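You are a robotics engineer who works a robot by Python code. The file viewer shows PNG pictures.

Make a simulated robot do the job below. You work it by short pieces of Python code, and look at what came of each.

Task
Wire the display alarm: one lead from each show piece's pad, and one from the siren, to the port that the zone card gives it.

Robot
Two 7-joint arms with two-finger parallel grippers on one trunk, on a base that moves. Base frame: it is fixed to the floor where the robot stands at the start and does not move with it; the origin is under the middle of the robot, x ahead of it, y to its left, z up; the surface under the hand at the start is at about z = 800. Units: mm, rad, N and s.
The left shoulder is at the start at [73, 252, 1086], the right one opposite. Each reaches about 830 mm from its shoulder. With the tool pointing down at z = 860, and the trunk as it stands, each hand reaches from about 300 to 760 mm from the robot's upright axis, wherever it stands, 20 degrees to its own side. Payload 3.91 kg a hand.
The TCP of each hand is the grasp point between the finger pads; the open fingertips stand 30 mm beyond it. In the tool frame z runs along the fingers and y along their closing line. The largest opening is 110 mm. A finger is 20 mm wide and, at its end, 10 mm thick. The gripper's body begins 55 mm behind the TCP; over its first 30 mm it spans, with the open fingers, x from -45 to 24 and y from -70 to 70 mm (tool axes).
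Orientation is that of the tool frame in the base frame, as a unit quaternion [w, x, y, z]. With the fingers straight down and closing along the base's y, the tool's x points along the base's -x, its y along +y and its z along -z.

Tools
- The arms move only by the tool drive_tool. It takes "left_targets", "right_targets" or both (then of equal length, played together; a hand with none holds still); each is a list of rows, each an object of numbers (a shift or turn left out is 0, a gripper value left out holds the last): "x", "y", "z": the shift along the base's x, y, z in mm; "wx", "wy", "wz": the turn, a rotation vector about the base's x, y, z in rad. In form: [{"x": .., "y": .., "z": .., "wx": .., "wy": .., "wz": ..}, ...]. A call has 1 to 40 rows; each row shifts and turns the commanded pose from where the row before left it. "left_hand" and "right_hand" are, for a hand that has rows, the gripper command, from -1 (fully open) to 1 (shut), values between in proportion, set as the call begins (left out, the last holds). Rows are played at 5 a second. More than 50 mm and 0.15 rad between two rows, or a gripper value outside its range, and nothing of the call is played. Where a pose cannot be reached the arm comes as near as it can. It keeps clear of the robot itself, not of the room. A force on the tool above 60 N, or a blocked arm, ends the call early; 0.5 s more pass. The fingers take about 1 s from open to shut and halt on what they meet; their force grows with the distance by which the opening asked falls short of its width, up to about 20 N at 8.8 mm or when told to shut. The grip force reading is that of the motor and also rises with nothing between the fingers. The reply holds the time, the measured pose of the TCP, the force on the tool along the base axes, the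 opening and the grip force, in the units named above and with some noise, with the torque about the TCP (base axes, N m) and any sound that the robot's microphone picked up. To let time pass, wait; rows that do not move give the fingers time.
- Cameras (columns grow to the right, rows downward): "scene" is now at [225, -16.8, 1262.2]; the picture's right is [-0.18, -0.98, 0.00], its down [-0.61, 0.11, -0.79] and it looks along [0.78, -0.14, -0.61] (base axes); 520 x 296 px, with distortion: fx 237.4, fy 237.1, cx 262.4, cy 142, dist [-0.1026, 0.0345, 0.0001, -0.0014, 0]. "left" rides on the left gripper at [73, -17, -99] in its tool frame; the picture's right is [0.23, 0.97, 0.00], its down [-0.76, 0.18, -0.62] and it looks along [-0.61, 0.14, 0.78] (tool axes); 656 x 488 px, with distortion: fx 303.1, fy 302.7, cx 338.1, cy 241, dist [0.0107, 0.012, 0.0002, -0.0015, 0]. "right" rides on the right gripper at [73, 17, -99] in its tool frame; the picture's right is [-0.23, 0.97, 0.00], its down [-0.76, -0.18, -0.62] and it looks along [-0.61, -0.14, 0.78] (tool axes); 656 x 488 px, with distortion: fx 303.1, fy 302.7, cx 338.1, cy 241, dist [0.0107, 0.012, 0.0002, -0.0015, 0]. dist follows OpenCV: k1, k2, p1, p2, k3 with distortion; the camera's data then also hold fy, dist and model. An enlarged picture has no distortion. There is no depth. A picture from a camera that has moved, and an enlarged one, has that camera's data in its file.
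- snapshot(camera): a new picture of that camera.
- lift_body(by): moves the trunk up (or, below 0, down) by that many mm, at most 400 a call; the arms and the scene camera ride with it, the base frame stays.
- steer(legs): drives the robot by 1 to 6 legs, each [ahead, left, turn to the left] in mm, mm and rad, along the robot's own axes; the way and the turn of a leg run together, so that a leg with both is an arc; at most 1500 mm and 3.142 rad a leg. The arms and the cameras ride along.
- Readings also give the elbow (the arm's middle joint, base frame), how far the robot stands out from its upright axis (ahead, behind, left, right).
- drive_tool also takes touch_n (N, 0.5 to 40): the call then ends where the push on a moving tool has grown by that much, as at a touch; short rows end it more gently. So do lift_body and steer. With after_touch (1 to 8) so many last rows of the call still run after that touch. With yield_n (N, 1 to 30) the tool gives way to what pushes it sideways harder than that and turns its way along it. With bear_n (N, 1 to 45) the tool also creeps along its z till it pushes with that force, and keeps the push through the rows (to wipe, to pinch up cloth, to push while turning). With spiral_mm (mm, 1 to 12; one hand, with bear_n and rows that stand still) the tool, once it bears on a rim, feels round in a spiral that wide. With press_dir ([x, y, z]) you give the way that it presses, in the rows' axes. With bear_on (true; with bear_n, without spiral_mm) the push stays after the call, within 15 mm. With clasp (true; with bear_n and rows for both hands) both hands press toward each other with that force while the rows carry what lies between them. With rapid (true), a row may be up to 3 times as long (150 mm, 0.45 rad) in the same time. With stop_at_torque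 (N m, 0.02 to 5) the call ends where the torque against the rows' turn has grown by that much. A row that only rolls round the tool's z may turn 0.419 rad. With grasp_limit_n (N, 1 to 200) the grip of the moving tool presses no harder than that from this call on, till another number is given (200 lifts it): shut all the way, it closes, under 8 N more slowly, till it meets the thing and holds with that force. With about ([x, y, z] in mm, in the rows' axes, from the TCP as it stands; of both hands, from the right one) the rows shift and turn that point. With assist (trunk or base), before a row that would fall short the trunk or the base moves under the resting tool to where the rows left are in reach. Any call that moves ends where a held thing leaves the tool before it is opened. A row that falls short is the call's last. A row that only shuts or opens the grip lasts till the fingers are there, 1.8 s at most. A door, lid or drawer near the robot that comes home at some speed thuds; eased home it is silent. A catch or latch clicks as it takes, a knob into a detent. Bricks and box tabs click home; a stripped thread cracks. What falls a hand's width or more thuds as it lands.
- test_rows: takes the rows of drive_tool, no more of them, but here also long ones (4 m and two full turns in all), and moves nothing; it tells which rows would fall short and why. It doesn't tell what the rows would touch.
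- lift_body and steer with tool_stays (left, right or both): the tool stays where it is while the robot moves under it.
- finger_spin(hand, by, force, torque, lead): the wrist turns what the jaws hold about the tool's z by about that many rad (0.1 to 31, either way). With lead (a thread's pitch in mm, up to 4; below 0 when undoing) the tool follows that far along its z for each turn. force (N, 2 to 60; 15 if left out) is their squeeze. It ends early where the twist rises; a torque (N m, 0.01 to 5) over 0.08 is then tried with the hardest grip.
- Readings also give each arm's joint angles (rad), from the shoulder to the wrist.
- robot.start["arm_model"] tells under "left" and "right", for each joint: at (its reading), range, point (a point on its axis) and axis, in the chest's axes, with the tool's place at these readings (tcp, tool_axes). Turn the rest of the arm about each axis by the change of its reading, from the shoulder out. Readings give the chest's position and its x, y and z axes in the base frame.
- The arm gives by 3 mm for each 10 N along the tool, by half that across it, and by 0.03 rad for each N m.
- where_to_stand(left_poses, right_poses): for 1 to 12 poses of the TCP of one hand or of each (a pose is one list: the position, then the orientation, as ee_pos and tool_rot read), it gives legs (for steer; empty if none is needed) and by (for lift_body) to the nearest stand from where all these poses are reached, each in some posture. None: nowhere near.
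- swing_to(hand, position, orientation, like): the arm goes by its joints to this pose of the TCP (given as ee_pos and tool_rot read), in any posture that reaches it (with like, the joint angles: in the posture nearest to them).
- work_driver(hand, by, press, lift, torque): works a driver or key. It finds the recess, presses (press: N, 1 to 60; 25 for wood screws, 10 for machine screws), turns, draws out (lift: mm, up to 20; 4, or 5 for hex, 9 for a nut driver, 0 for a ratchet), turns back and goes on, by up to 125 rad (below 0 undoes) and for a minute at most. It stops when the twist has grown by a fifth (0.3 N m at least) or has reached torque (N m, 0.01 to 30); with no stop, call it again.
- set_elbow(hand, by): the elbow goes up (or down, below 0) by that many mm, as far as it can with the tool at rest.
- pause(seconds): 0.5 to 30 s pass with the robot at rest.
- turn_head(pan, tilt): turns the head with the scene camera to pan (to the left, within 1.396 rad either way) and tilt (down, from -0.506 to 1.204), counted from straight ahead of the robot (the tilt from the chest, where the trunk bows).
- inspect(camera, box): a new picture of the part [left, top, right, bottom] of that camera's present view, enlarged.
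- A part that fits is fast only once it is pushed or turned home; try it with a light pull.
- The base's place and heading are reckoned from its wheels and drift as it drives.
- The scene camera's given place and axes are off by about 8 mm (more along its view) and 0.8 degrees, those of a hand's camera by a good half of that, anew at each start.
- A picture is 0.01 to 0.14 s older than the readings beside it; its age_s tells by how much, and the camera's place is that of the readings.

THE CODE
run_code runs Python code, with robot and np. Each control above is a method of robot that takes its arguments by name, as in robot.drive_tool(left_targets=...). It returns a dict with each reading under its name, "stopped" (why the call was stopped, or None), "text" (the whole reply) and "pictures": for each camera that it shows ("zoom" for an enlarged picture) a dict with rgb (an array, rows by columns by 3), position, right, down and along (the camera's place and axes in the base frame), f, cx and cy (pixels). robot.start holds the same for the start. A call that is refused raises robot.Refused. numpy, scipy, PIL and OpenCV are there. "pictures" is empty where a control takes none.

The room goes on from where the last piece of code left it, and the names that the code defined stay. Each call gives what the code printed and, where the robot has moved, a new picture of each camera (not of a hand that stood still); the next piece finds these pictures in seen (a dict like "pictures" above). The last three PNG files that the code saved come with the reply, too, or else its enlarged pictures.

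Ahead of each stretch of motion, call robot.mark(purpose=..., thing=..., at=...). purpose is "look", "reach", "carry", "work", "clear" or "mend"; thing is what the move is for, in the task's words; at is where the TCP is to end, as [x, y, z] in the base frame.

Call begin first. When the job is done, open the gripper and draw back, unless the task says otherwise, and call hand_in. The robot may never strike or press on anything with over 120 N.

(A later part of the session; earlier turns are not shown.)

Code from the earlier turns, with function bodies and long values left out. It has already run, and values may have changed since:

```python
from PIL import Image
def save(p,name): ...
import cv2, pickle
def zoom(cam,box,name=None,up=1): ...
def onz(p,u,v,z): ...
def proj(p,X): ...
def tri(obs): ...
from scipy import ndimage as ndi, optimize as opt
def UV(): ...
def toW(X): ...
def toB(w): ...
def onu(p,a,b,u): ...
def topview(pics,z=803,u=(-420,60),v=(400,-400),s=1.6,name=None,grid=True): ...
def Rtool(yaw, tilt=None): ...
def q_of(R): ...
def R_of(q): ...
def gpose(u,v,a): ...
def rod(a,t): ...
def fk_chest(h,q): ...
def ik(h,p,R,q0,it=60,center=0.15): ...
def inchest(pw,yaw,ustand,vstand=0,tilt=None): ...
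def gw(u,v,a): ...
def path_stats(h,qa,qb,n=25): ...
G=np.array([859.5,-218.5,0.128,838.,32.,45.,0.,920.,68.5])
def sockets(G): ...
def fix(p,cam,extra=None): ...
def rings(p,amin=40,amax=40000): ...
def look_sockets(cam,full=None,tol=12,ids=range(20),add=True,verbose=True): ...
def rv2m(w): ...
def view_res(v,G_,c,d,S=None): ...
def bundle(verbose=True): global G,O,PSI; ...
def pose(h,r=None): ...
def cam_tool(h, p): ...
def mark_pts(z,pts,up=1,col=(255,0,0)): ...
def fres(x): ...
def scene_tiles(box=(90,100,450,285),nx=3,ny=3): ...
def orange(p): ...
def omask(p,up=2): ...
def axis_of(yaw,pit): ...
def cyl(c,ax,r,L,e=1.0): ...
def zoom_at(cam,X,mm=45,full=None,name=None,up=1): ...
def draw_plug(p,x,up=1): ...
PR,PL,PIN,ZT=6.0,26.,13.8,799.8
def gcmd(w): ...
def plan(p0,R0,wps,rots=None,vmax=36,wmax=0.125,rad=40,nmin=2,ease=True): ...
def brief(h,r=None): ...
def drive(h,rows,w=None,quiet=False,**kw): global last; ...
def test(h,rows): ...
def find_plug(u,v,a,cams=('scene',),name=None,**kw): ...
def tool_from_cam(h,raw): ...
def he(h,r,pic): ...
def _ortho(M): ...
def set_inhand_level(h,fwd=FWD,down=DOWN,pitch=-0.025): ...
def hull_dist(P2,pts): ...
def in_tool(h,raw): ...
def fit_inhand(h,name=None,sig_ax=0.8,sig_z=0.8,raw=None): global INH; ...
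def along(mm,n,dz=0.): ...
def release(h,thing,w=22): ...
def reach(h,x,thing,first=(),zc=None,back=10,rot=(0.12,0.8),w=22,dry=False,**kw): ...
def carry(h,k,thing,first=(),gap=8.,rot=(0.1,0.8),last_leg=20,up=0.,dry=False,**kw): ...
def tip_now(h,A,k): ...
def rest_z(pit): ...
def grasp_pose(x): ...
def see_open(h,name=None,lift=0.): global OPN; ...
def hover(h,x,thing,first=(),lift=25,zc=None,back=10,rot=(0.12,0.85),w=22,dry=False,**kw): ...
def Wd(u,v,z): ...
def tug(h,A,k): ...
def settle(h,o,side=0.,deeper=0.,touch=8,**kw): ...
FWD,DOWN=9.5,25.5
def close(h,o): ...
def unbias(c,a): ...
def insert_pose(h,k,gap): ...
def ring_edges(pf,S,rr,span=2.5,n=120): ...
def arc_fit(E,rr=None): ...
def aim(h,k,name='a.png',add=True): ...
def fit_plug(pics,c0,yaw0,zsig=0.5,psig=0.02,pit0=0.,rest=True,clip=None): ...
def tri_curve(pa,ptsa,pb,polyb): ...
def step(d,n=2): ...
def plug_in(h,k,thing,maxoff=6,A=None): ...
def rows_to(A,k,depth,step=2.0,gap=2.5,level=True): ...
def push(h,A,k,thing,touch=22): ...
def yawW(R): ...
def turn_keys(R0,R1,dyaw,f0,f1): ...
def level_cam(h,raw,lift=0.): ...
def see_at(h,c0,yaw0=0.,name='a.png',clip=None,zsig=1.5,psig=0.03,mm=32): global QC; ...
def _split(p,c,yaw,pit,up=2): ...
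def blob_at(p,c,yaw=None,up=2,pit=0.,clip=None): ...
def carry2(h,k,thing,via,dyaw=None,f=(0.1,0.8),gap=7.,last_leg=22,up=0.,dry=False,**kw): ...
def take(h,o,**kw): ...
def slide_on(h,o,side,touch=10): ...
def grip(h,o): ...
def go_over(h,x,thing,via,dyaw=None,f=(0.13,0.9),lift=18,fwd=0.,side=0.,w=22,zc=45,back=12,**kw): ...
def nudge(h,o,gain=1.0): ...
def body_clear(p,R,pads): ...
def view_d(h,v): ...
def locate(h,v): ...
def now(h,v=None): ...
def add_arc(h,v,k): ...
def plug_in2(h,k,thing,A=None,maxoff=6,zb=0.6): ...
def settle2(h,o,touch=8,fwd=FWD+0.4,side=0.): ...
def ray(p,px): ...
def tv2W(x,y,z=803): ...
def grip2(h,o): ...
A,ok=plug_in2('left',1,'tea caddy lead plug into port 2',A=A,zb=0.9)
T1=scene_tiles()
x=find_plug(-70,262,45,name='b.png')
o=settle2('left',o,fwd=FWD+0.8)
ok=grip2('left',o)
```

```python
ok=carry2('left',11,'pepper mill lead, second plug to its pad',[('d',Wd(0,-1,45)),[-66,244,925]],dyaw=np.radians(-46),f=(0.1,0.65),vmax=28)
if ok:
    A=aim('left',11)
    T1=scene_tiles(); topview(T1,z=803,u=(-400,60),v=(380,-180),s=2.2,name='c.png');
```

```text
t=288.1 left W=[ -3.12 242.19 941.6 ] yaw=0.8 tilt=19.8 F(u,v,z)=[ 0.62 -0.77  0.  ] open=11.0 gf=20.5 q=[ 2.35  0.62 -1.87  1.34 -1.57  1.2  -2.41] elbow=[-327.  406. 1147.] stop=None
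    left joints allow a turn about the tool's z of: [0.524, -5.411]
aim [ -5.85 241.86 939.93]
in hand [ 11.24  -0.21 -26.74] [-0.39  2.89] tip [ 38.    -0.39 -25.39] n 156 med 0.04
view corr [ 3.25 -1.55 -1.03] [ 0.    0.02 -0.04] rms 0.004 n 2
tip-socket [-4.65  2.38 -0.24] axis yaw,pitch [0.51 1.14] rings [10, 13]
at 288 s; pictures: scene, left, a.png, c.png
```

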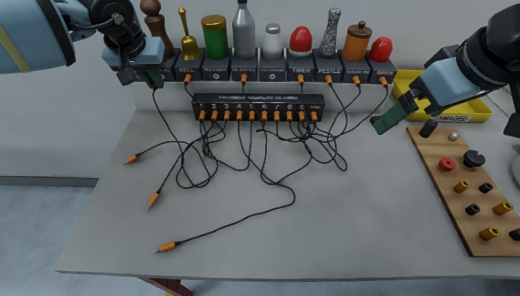

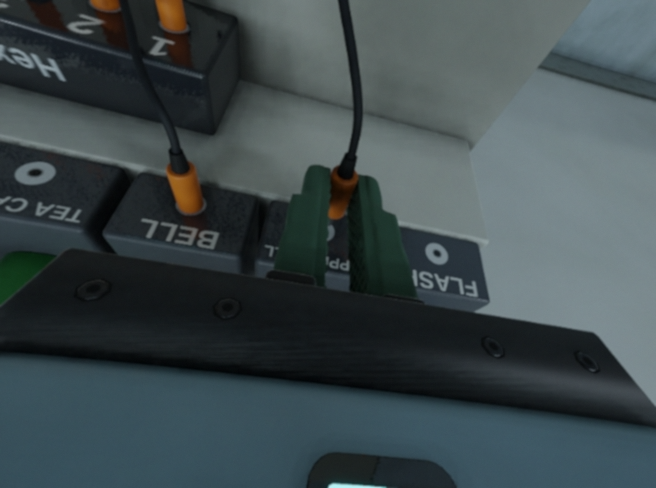

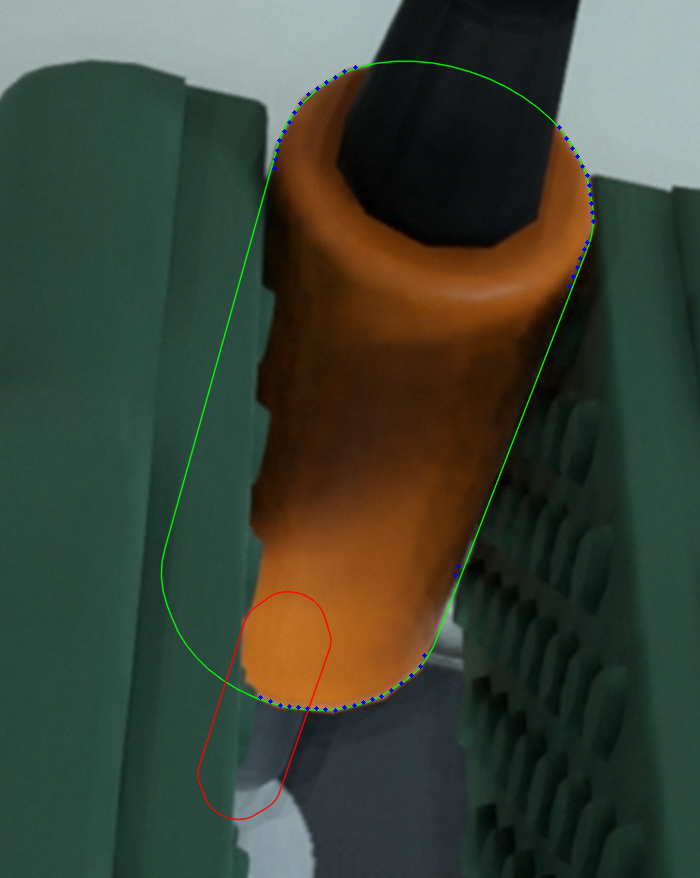

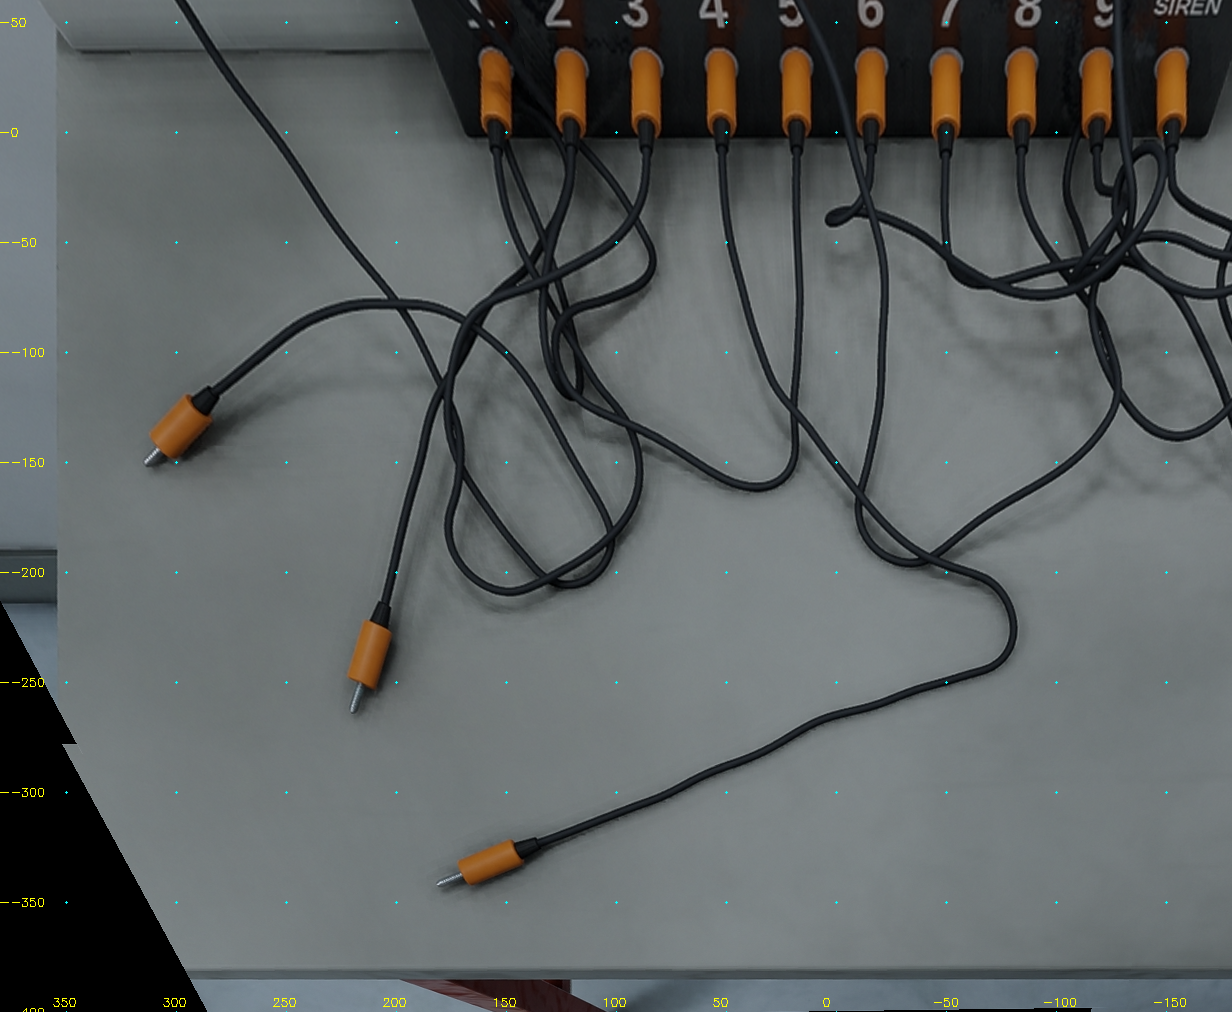

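```python
A,ok=plug_in2('left',11,'pepper mill lead plug into its pad',A=A,zb=0.6); print(ok)
zoom_at('left',sockets(G)[11],35,name='b.png',up=1.5);
T1=scene_tiles(); topview(T1,z=803,u=(-400,60),v=(380,-180),s=2.2,name='c.png');
```

```text
arc [ 0.25 -0.15] 29
in hand [ 11.22  -0.19 -26.74] [-0.3  2.8] tip [ 37.99  -0.33 -25.43] n 154 med 0.038
view corr [ 3.92 -1.17  0.91] [ 0.03 -0.19 -0.05] rms 0.044 n 3
tip-socket [-3.59 -0.04  1.56] axis yaw,pitch [ 0.21 -0.06] rings [10, 13, 11]
t=290.6 left W=[  9.81 239.87 941.1 ] yaw=0.4 tilt=18.7 F(u,v,z)=[-2.69  1.2   2.5 ] open=11.0 gf=20.4 q=[ 2.33  0.58 -1.85  1.25 -1.54  1.22 -2.48] elbow=[-319.  392. 1147.] stop=None
    left joints allow a turn about the tool's z of: [0.524, -5.411]
tip-socket [6.96 0.04 0.81] rings 2
t=291.8 left W=[ 17.57 240.03 942.2 ] yaw=0.2 tilt=18.2 F(u,v,z)=[-14.92  -1.19   2.4 ] open=11.0 gf=19.8 q=[ 2.32  0.55 -1.84  1.18 -1.52  1.23 -2.52] elbow=[-312.  383. 1139.] stop=None
    left joints allow a turn about the tool's z of: [0.349, -5.585] | heard: snap
tip-socket [14.12  0.02  0.87] rings 1
pull 2.1 N []
tip-socket [14.88  0.54  0.4 ] rings 1
True
at 293 s; pictures: scene, left, a.png, b.png, c.png
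```

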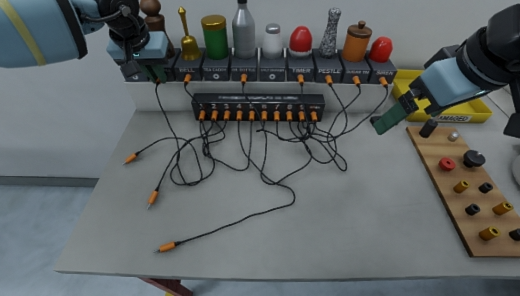

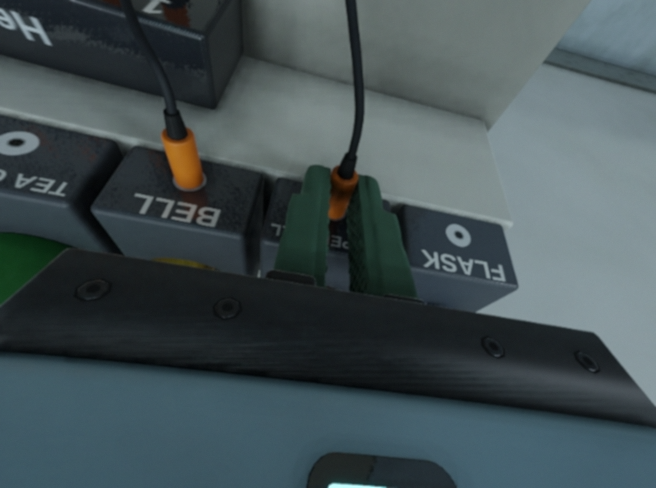

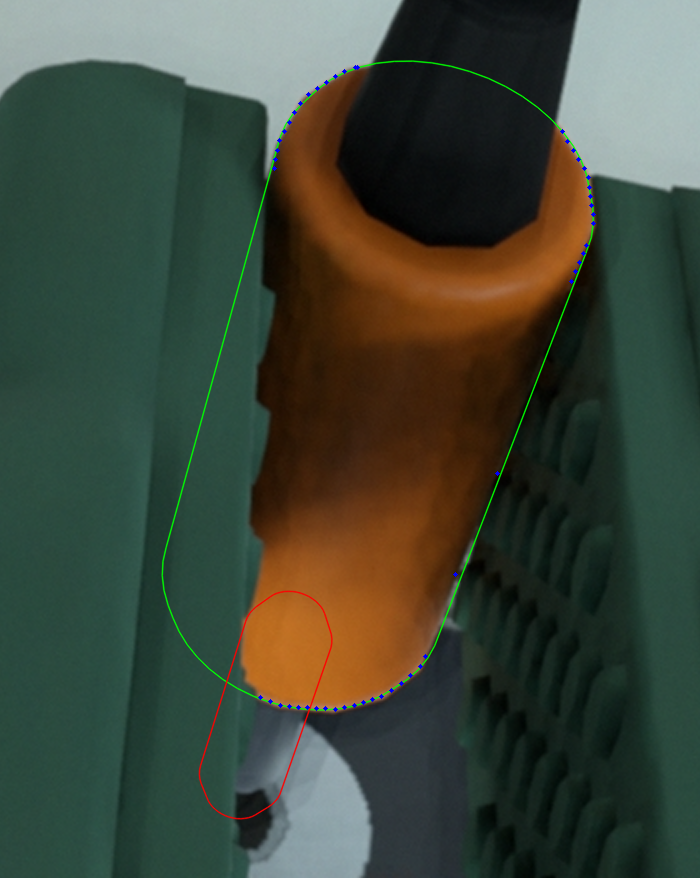

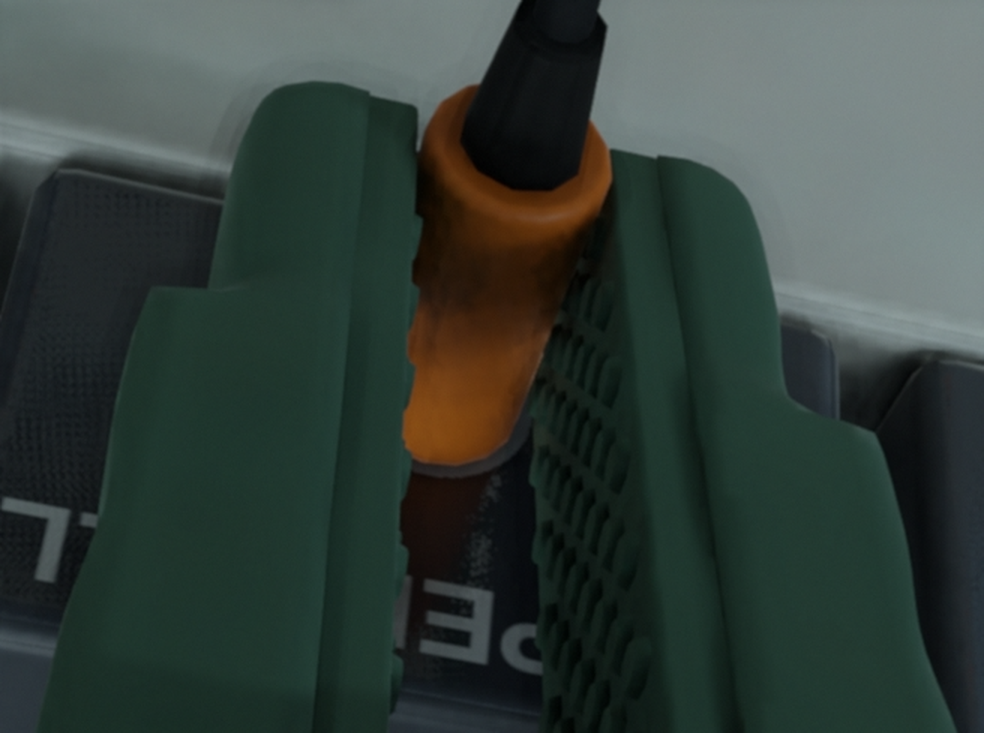

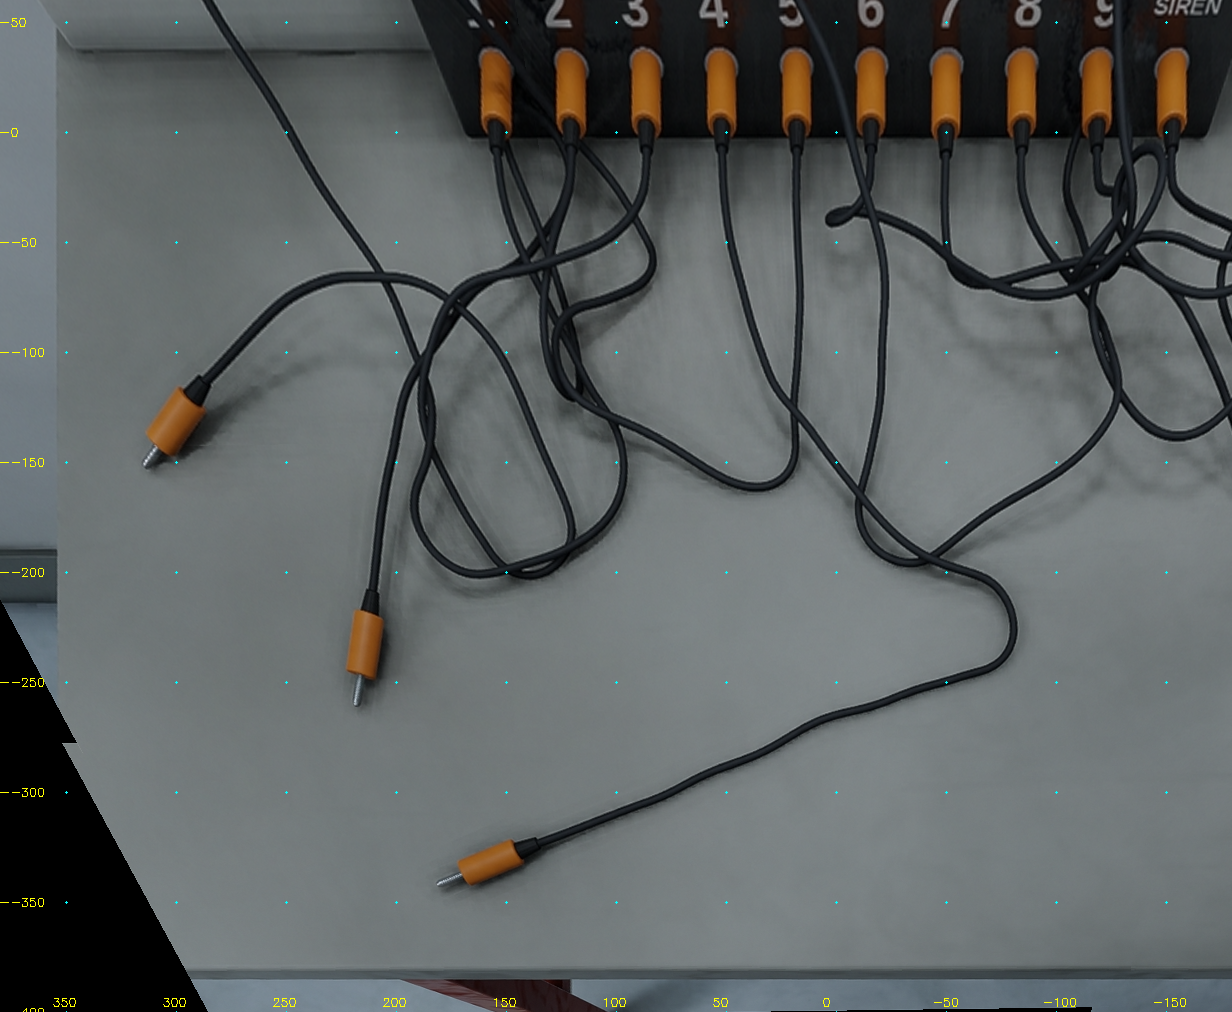

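```python
x=find_plug(-134,297,125,name='a.png',psig=0.3,pit0=-0.25,zsig=0.7)
zoom_at('scene',toB([-110,250,820]),80,name='b.png',up=2.4);
```

```text
plug [-136.32  295.81  808.75] [124.52 -18.93] [0.18]
at 293 s; pictures: a.png, b.png
```

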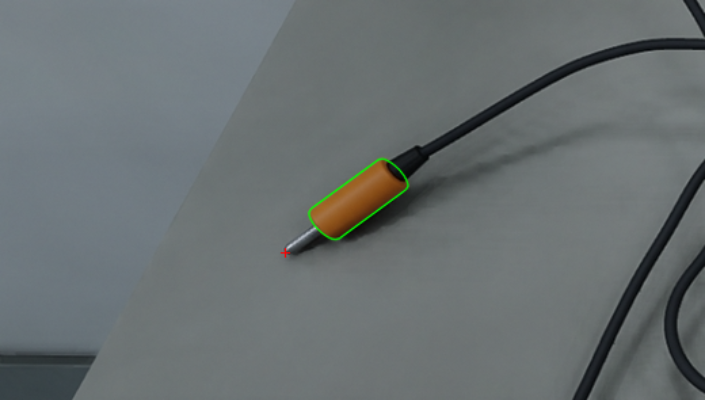

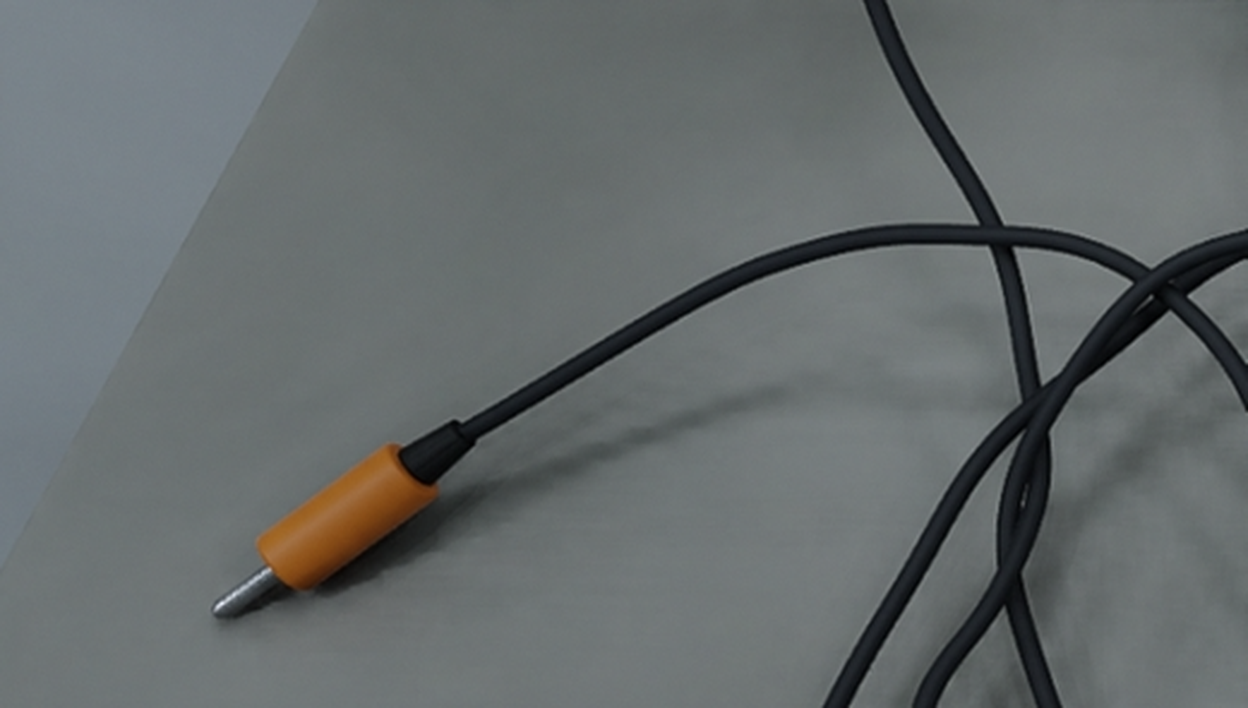

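```python
release('left','pepper mill lead plug',w=20)
o=go_over('left',x,'flask lead, second plug',[('d',Wd(-30,0,16)),[-80,268,935]],w=23,f=(0.15,0.92),zc=40,back=8)
if o is not None: o=see_at('left',o[0],psig=0.08,zsig=2.5)
```

```text
t=298.4 left W=[-140.39  298.65  853.8 ] yaw=124.6 tilt=1.2 F(u,v,z)=[-0.08  0.21  0.8 ] open=22.7 gf=0.2 q=[ 2.33  0.88 -2.01  1.68 -1.46  1.31 -0.24] elbow=[-379.  471. 1123.] stop=None
    left joints allow a turn about the tool's z of: [2.618, -3.316]
aim [-139.23  300.03  852.98]
plug from the hand [ 10.02  -1.43 -43.52] [0.22 0.65] [0.16]
plug from the hand [ 10.56  -1.35 -44.12] [0.08 1.57] [0.16]
at 298 s; pictures: scene, left, a.png
```

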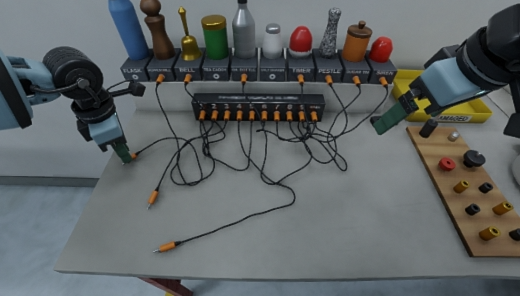

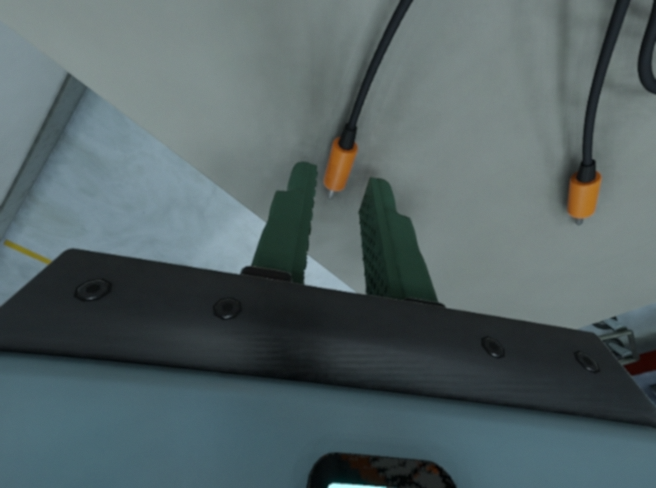

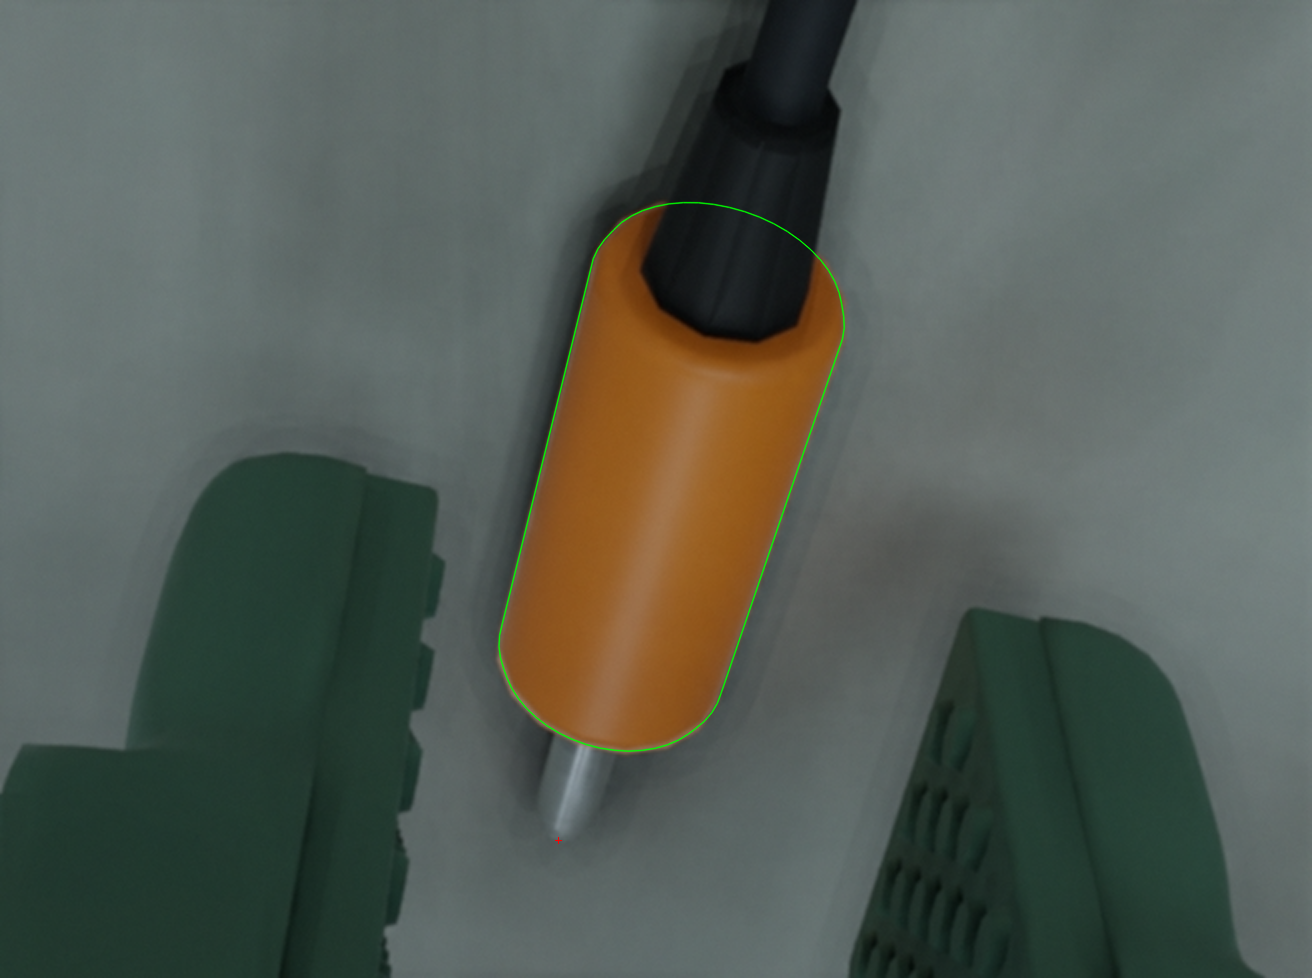

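```python
settle('left',o,deeper=1.5)
o=see_at('left',[FWD,0,-DOWN+1.5],name='a.png',psig=0.06)
ok=grip2('left',o); print(ok)
if ok:
    p_,R_=insert_pose('left',10,-PIN); print(toW(p_), body_clear(p_,R_,[11,12]))
```

```text
t=299.6 left W=[-134.22  294.35  834.4 ] yaw=124.1 tilt=1.2 F(u,v,z)=[-0.27  0.33 -0.3 ] open=22.7 gf=0.1 q=[ 2.29  0.85 -2.01  1.64 -1.48  1.28 -0.24] elbow=[-371.  465. 1114.] stop=None
    left joints allow a turn about the tool's z of: [2.618, -3.316]
plug from the hand [  9.63   1.02 -23.93] [0.63 0.79] [0.18]
t=300.2 left W=[-134.13  294.34  834.5 ] yaw=124.1 tilt=1.2 F(u,v,z)=[ 0.85 -0.5  -0.3 ] open=11.0 gf=20.4 q=[ 2.29  0.85 -2.01  1.64 -1.48  1.28 -0.24] elbow=[-371.  465. 1114.] stop=None
    left joints allow a turn about the tool's z of: [2.618, -3.316]
in hand [  9.94  -0.18 -24.6 ] [-1.16  4.53] tip [ 36.65  -0.73 -22.48] n 168 med 0.033
True
[ 17.79 310.63 938.89] [70.1, 96.1]
at 300 s; pictures: scene, left, a.png, b.png
```

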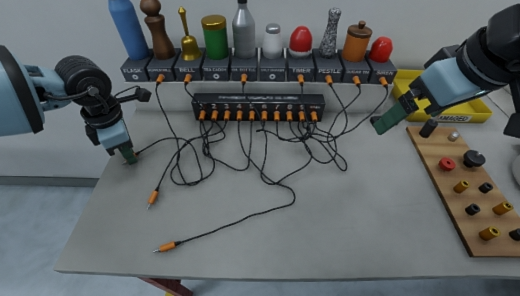

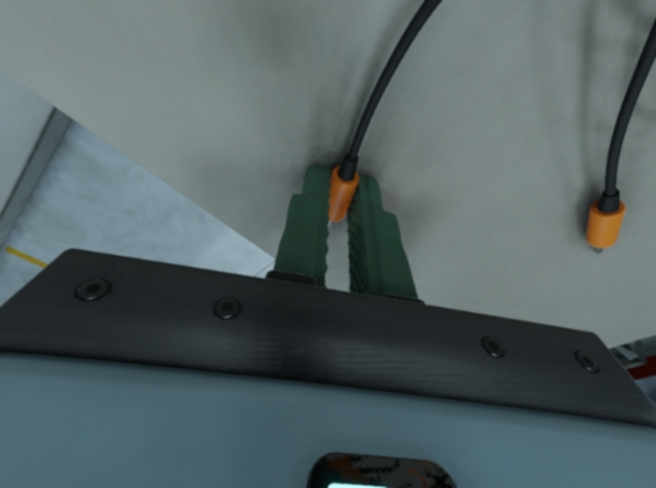

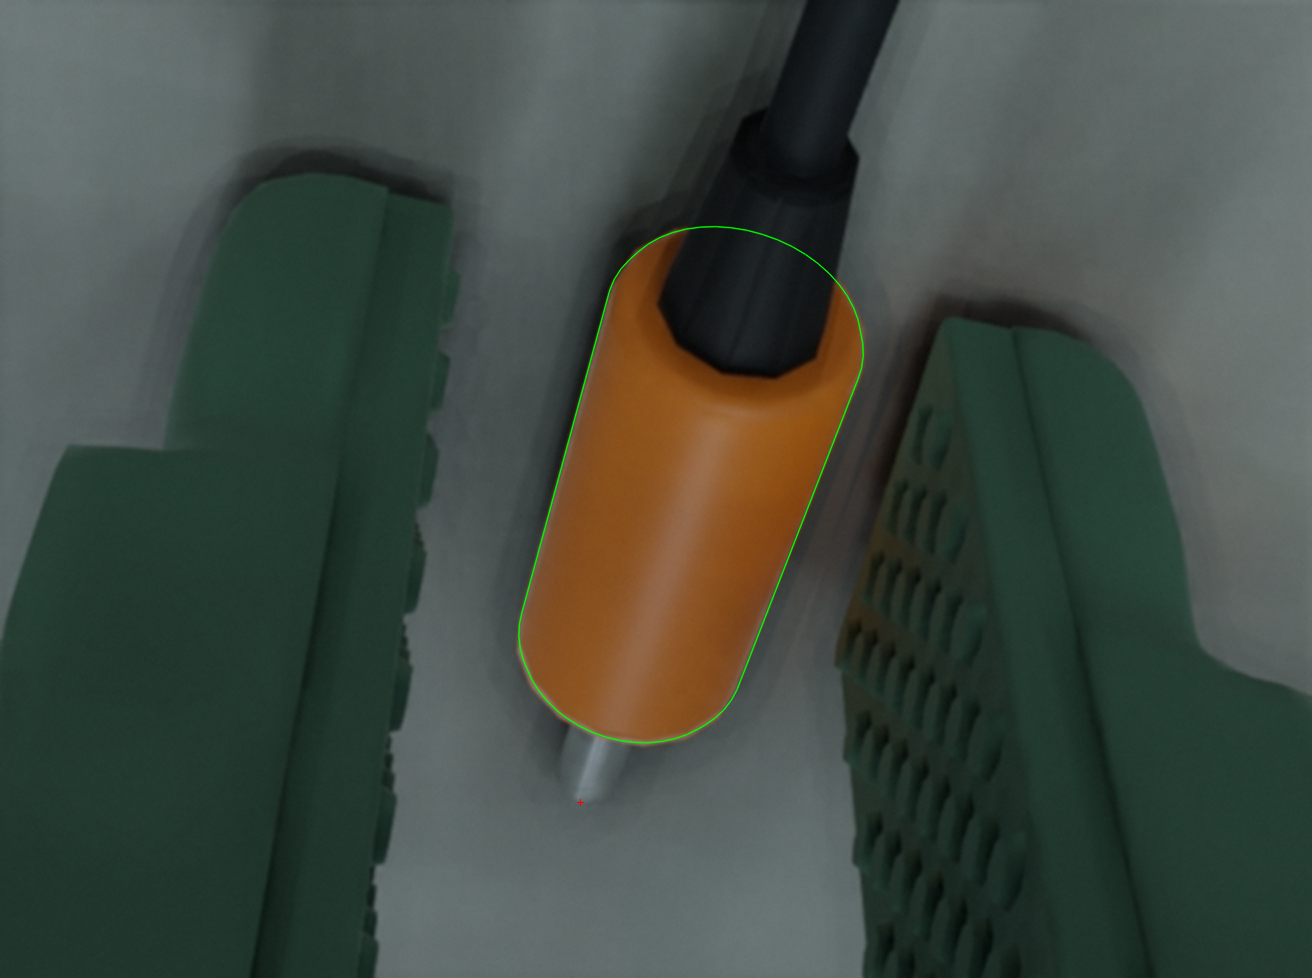

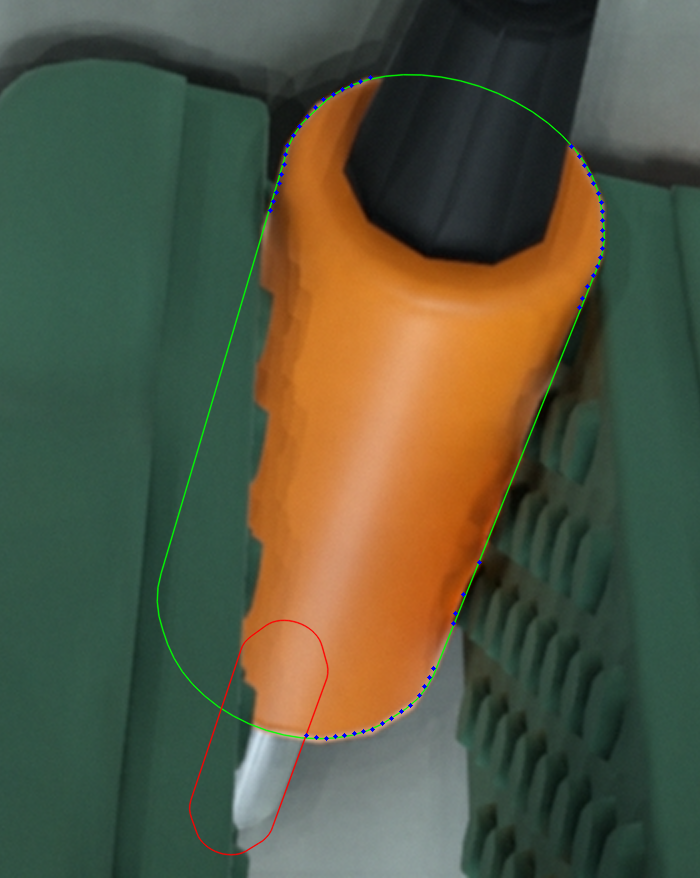

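```python
ok=carry2('left',10,'flask lead, second plug to its pad',[('d',Wd(4,-4,42)),[-85,300,922]],dyaw=np.radians(-123),f=(0.08,0.68),vmax=26)
if ok:
    A=aim('left',10)
    T1=scene_tiles(); topview(T1,z=803,u=(-400,60),v=(380,-180),s=2.2,name='c.png');
```

```text
t=305.2 left W=[ -4.06 311.81 939.1 ] yaw=1.1 tilt=17.2 F(u,v,z)=[-0.25 -0.48 -0.6 ] open=11.0 gf=20.2 q=[ 2.35  0.72 -1.88  1.27 -1.5   1.22 -2.59] elbow=[-348.  430. 1140.] stop=None
    left joints allow a turn about the tool's z of: [0.349, -5.585]
aim [ -4.01 310.63 938.89]
in hand [ 10.09  -0.25 -24.69] [-0.98  4.38] tip [ 36.8   -0.7  -22.64] n 157 med 0.031
NO RINGS
tip-socket [-9.78  3.34  0.29] axis yaw,pitch [ 0.27 -0.06] rings []
at 305 s; pictures: scene, left, a.png, c.png
```

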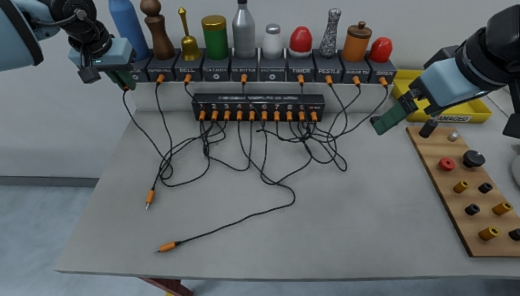

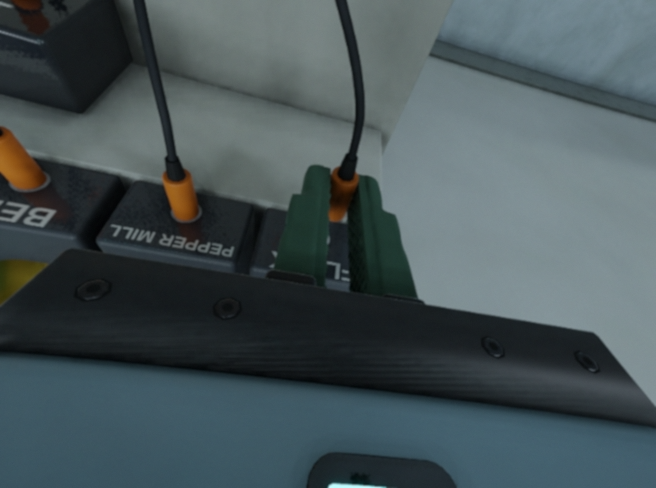

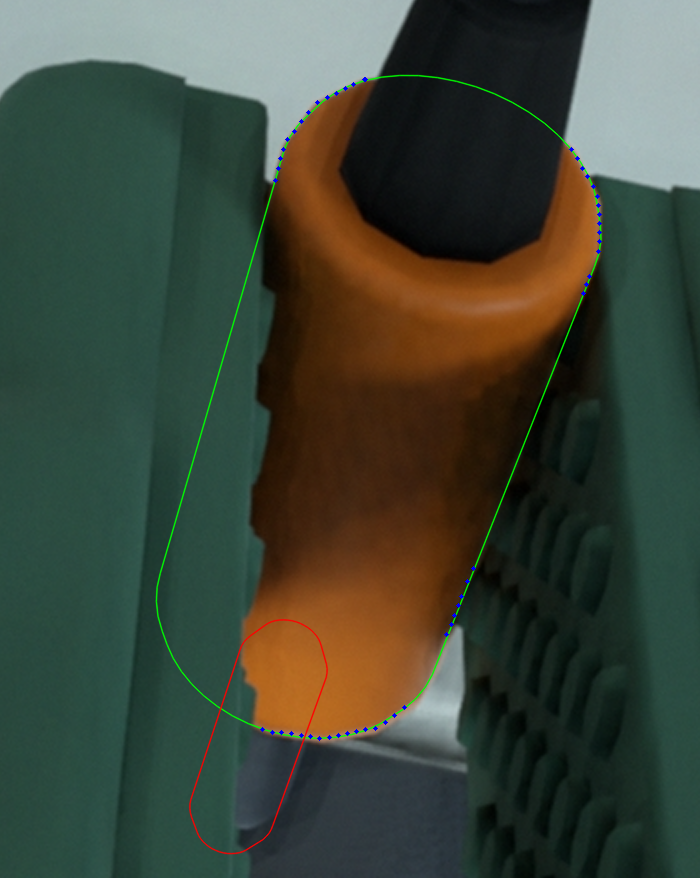

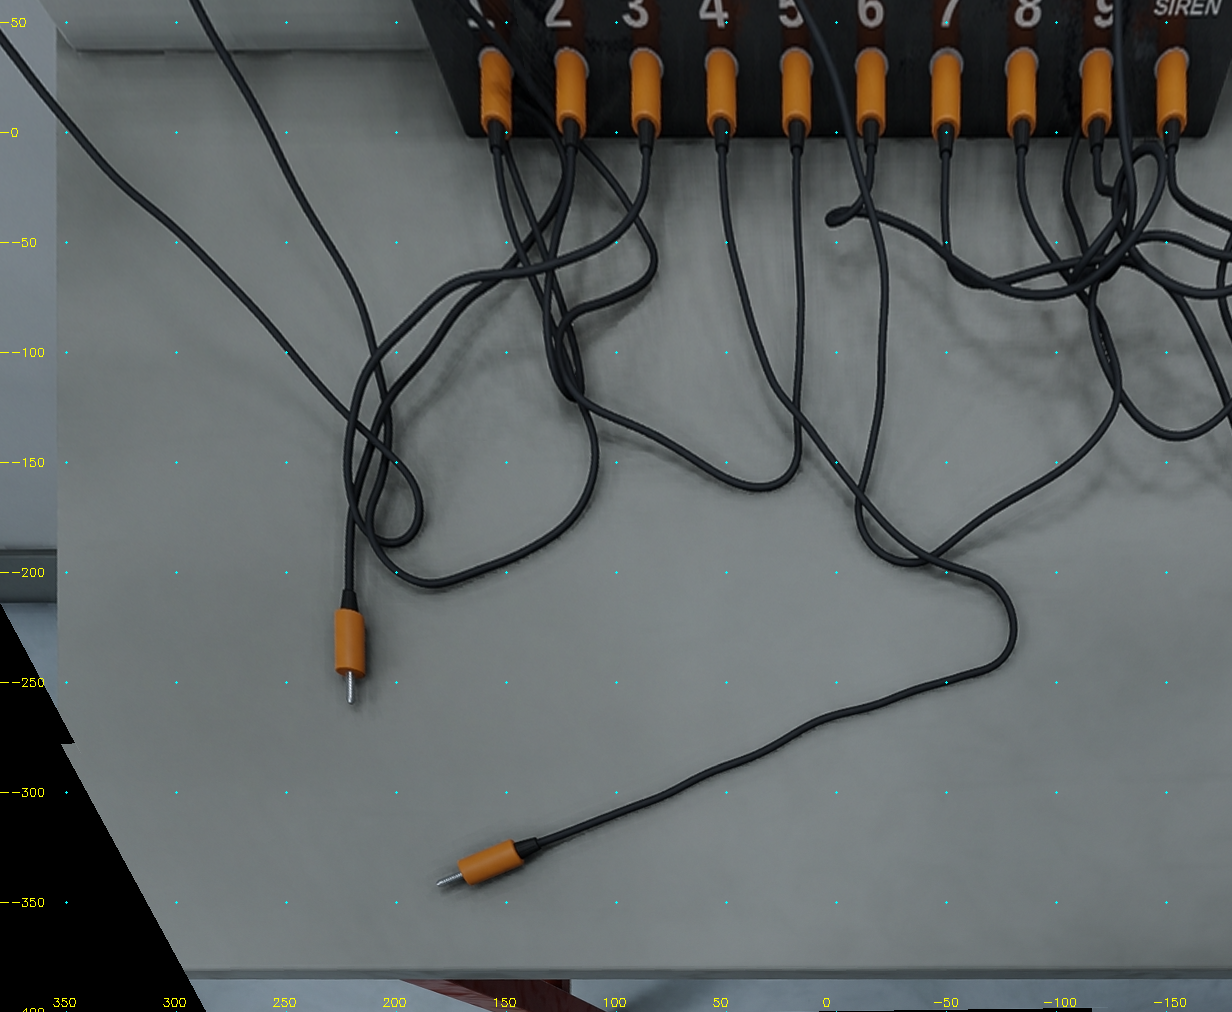

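```python
B=dict(A); B['tip']=A['tip']-np.array([0,0,0.6])
drive('left',rows_to(B,10,-5.5,gap=5.5)[:2])
A=aim('left',10,add=False)
zoom_at('left',sockets(G)[10],35,name='b.png',up=1.5);
```

```text
t=306.0 left W=[  1.38 308.19 937.9 ] yaw=0.7 tilt=17.2 F(u,v,z)=[0.15 0.49 0.3 ] open=11.0 gf=19.7 q=[ 2.34  0.7  -1.88  1.24 -1.5   1.22 -2.62] elbow=[-342.  422. 1140.] stop=None
    left joints allow a turn about the tool's z of: [0.349, -5.585]
in hand [ 10.16  -0.23 -24.73] [-1.01  4.66] tip [ 36.86  -0.7  -22.55] n 164 med 0.032
NO RINGS
tip-socket [-2.73  0.92 -0.25] axis yaw,pitch [-0.21  0.25] rings []
at 306 s; pictures: scene, left, a.png, b.png
```

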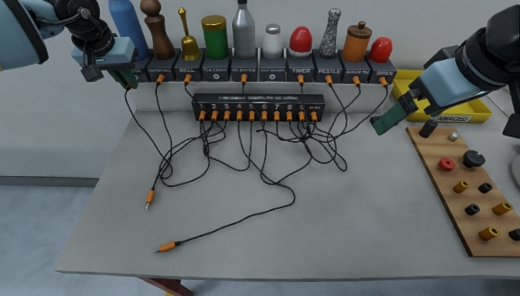

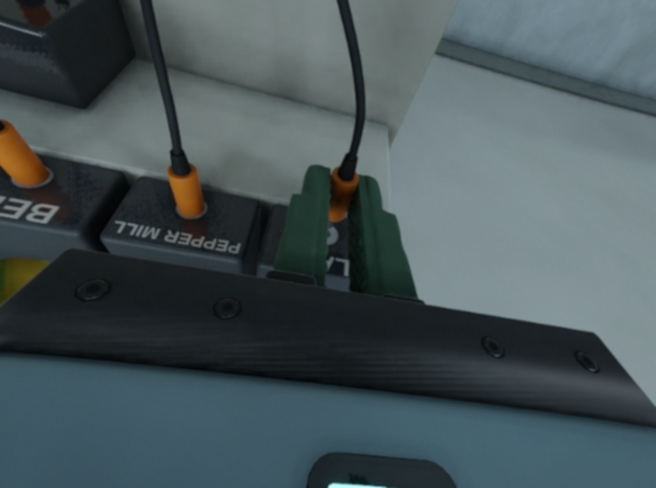

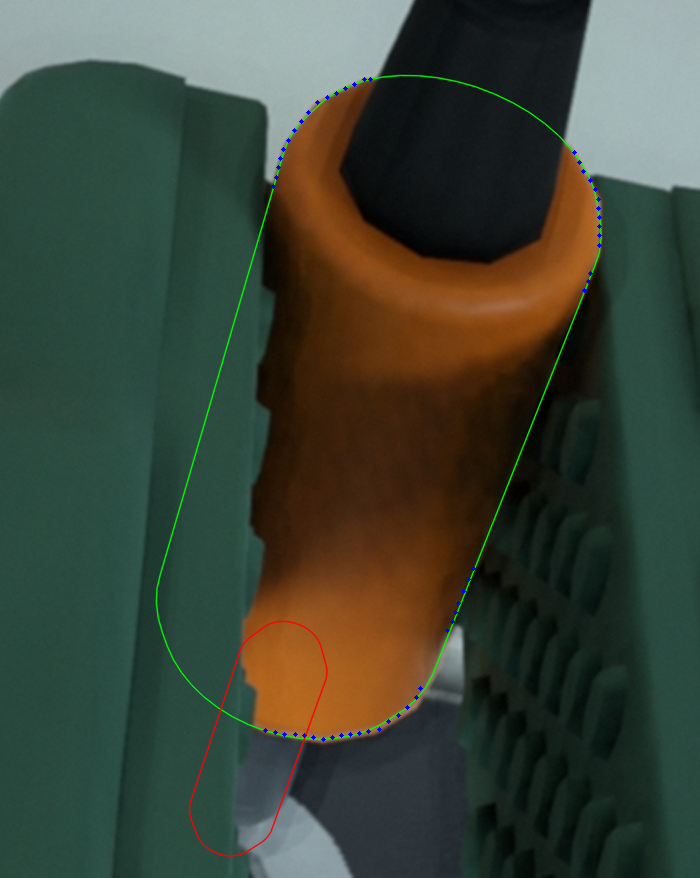

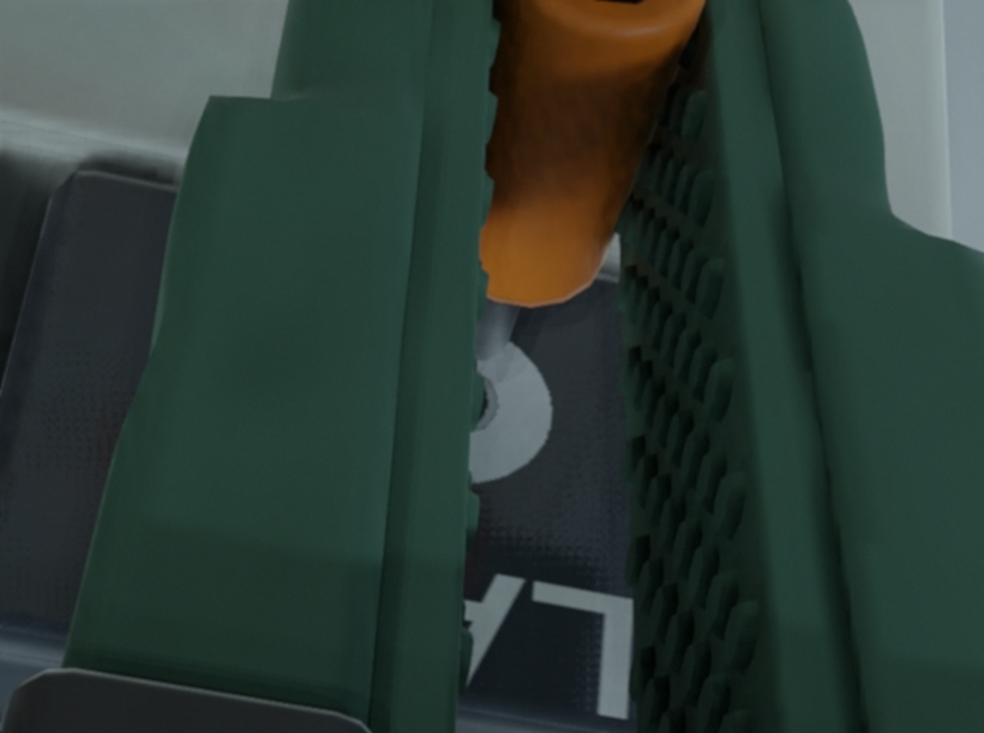

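```python
def add_arc(h,v,k):
    if k in v['ids']: return v
    S=sockets(G)[k]; U,V=UV(); z0=zoom_at(h,S,mm=15)
    if z0 is None: return v
    d,_=view_d(h,v); zz=dict(z0); Rz=np.array([z0['right'],z0['down'],z0['along']])
    zz['position']=z0['position']+Rz.T@d[:3]; zz['right'],zz['down'],zz['along']=rv2m(d[3:])@Rz
    im=ndi.gaussian_filter(np.asarray(zz['rgb']).astype(float),(1,1,0)); rr=np.arange(3.8,10.5,0.05); P=[]
    for th in np.radians(np.arange(0,360,4)):
        px=proj(zz,S+rr[:,None]*(V*np.cos(th)+np.array([0,0,1.])*np.sin(th)))
        pr=np.stack([ndi.map_coordinates(im[...,c],[px[:,1],px[:,0]],order=1,mode='nearest') for c in range(3)],1)
        g=-np.gradient(pr[:,2]); i=int(np.argmax(g[8:-8]))+8; a,b=pr[i-8],pr[i+8]
        if a[2]-b[2]>18 and a[2]>=a[0] and a[2]>a[1]-4 and b[2]>b[1]-1 and b[2]>b[0]:
            w=np.maximum(g[i-5:i+6],0)**2; r=(w*rr[i-5:i+6]).sum()/w.sum(); P.append([r*np.cos(th),r*np.sin(th)])
    P=np.array(P)
    if len(P)<15: print('few edges',len(P)); return v
    g=np.arange(-3.4,3.5,0.2); C=np.stack(np.meshgrid(g,g),-1).reshape(-1,2)
    cnt=(np.abs(np.linalg.norm(P[None]-C[:,None],axis=2)-7.05)<0.15).sum(1)
    s=opt.least_squares(lambda x:np.linalg.norm(P-x,axis=1)-7.05,C[np.argmax(cnt)],loss='cauchy',f_scale=0.08); n=(np.abs(s.fun)<0.12).sum()
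    print('arc',s.x,n,'of',len(P))
    out=np.asarray(zz['rgb']).astype(np.uint8).copy()
    for q in proj(zz,S+P[:,:1]*V+P[:,1:]*np.array([0,0,1.])): cv2.circle(out,(int(q[0]),int(q[1])),2,(255,0,0),-1)
    t=np.linspace(0,2*np.pi,80); cv2.polylines(out,[proj(zz,S+(s.x[0]+7.05*np.cos(t))[:,None]*V+(s.x[1]+7.05*np.sin(t))[:,None]*np.array([0,0,1.])).astype(np.int32)],True,(0,255,0),1)
    Image.fromarray(out).save('d.png')
    if n<24: return v
    px=proj(zz,S+V*s.x[0]+[0,0,s.x[1]])[0]; xy=[(px[0]-zz['cx'])/zz['f'],(px[1]-zz['cy'])/zz['f']]
    w=dict(v); w['ids']=np.r_[v['ids'],k].astype(int); w['xy']=np.vstack([v['xy'].reshape(-1,2),xy]); return w
A=aim('left',10,add=False)
```

```text
arc [0.69 0.68] 31 of 34
in hand [ 10.12  -0.22 -24.7 ] [-0.94  4.57] tip [ 36.83  -0.66 -22.57] n 156 med 0.031
view corr [ 3.01 -2.06 -0.04] [-0.01  0.01 -0.  ] rms 0.002 n 1
tip-socket [-3.04  0.23 -0.76] axis yaw,pitch [-0.14  0.15] rings [10]
at 306 s; pictures: d.png, a.png
```

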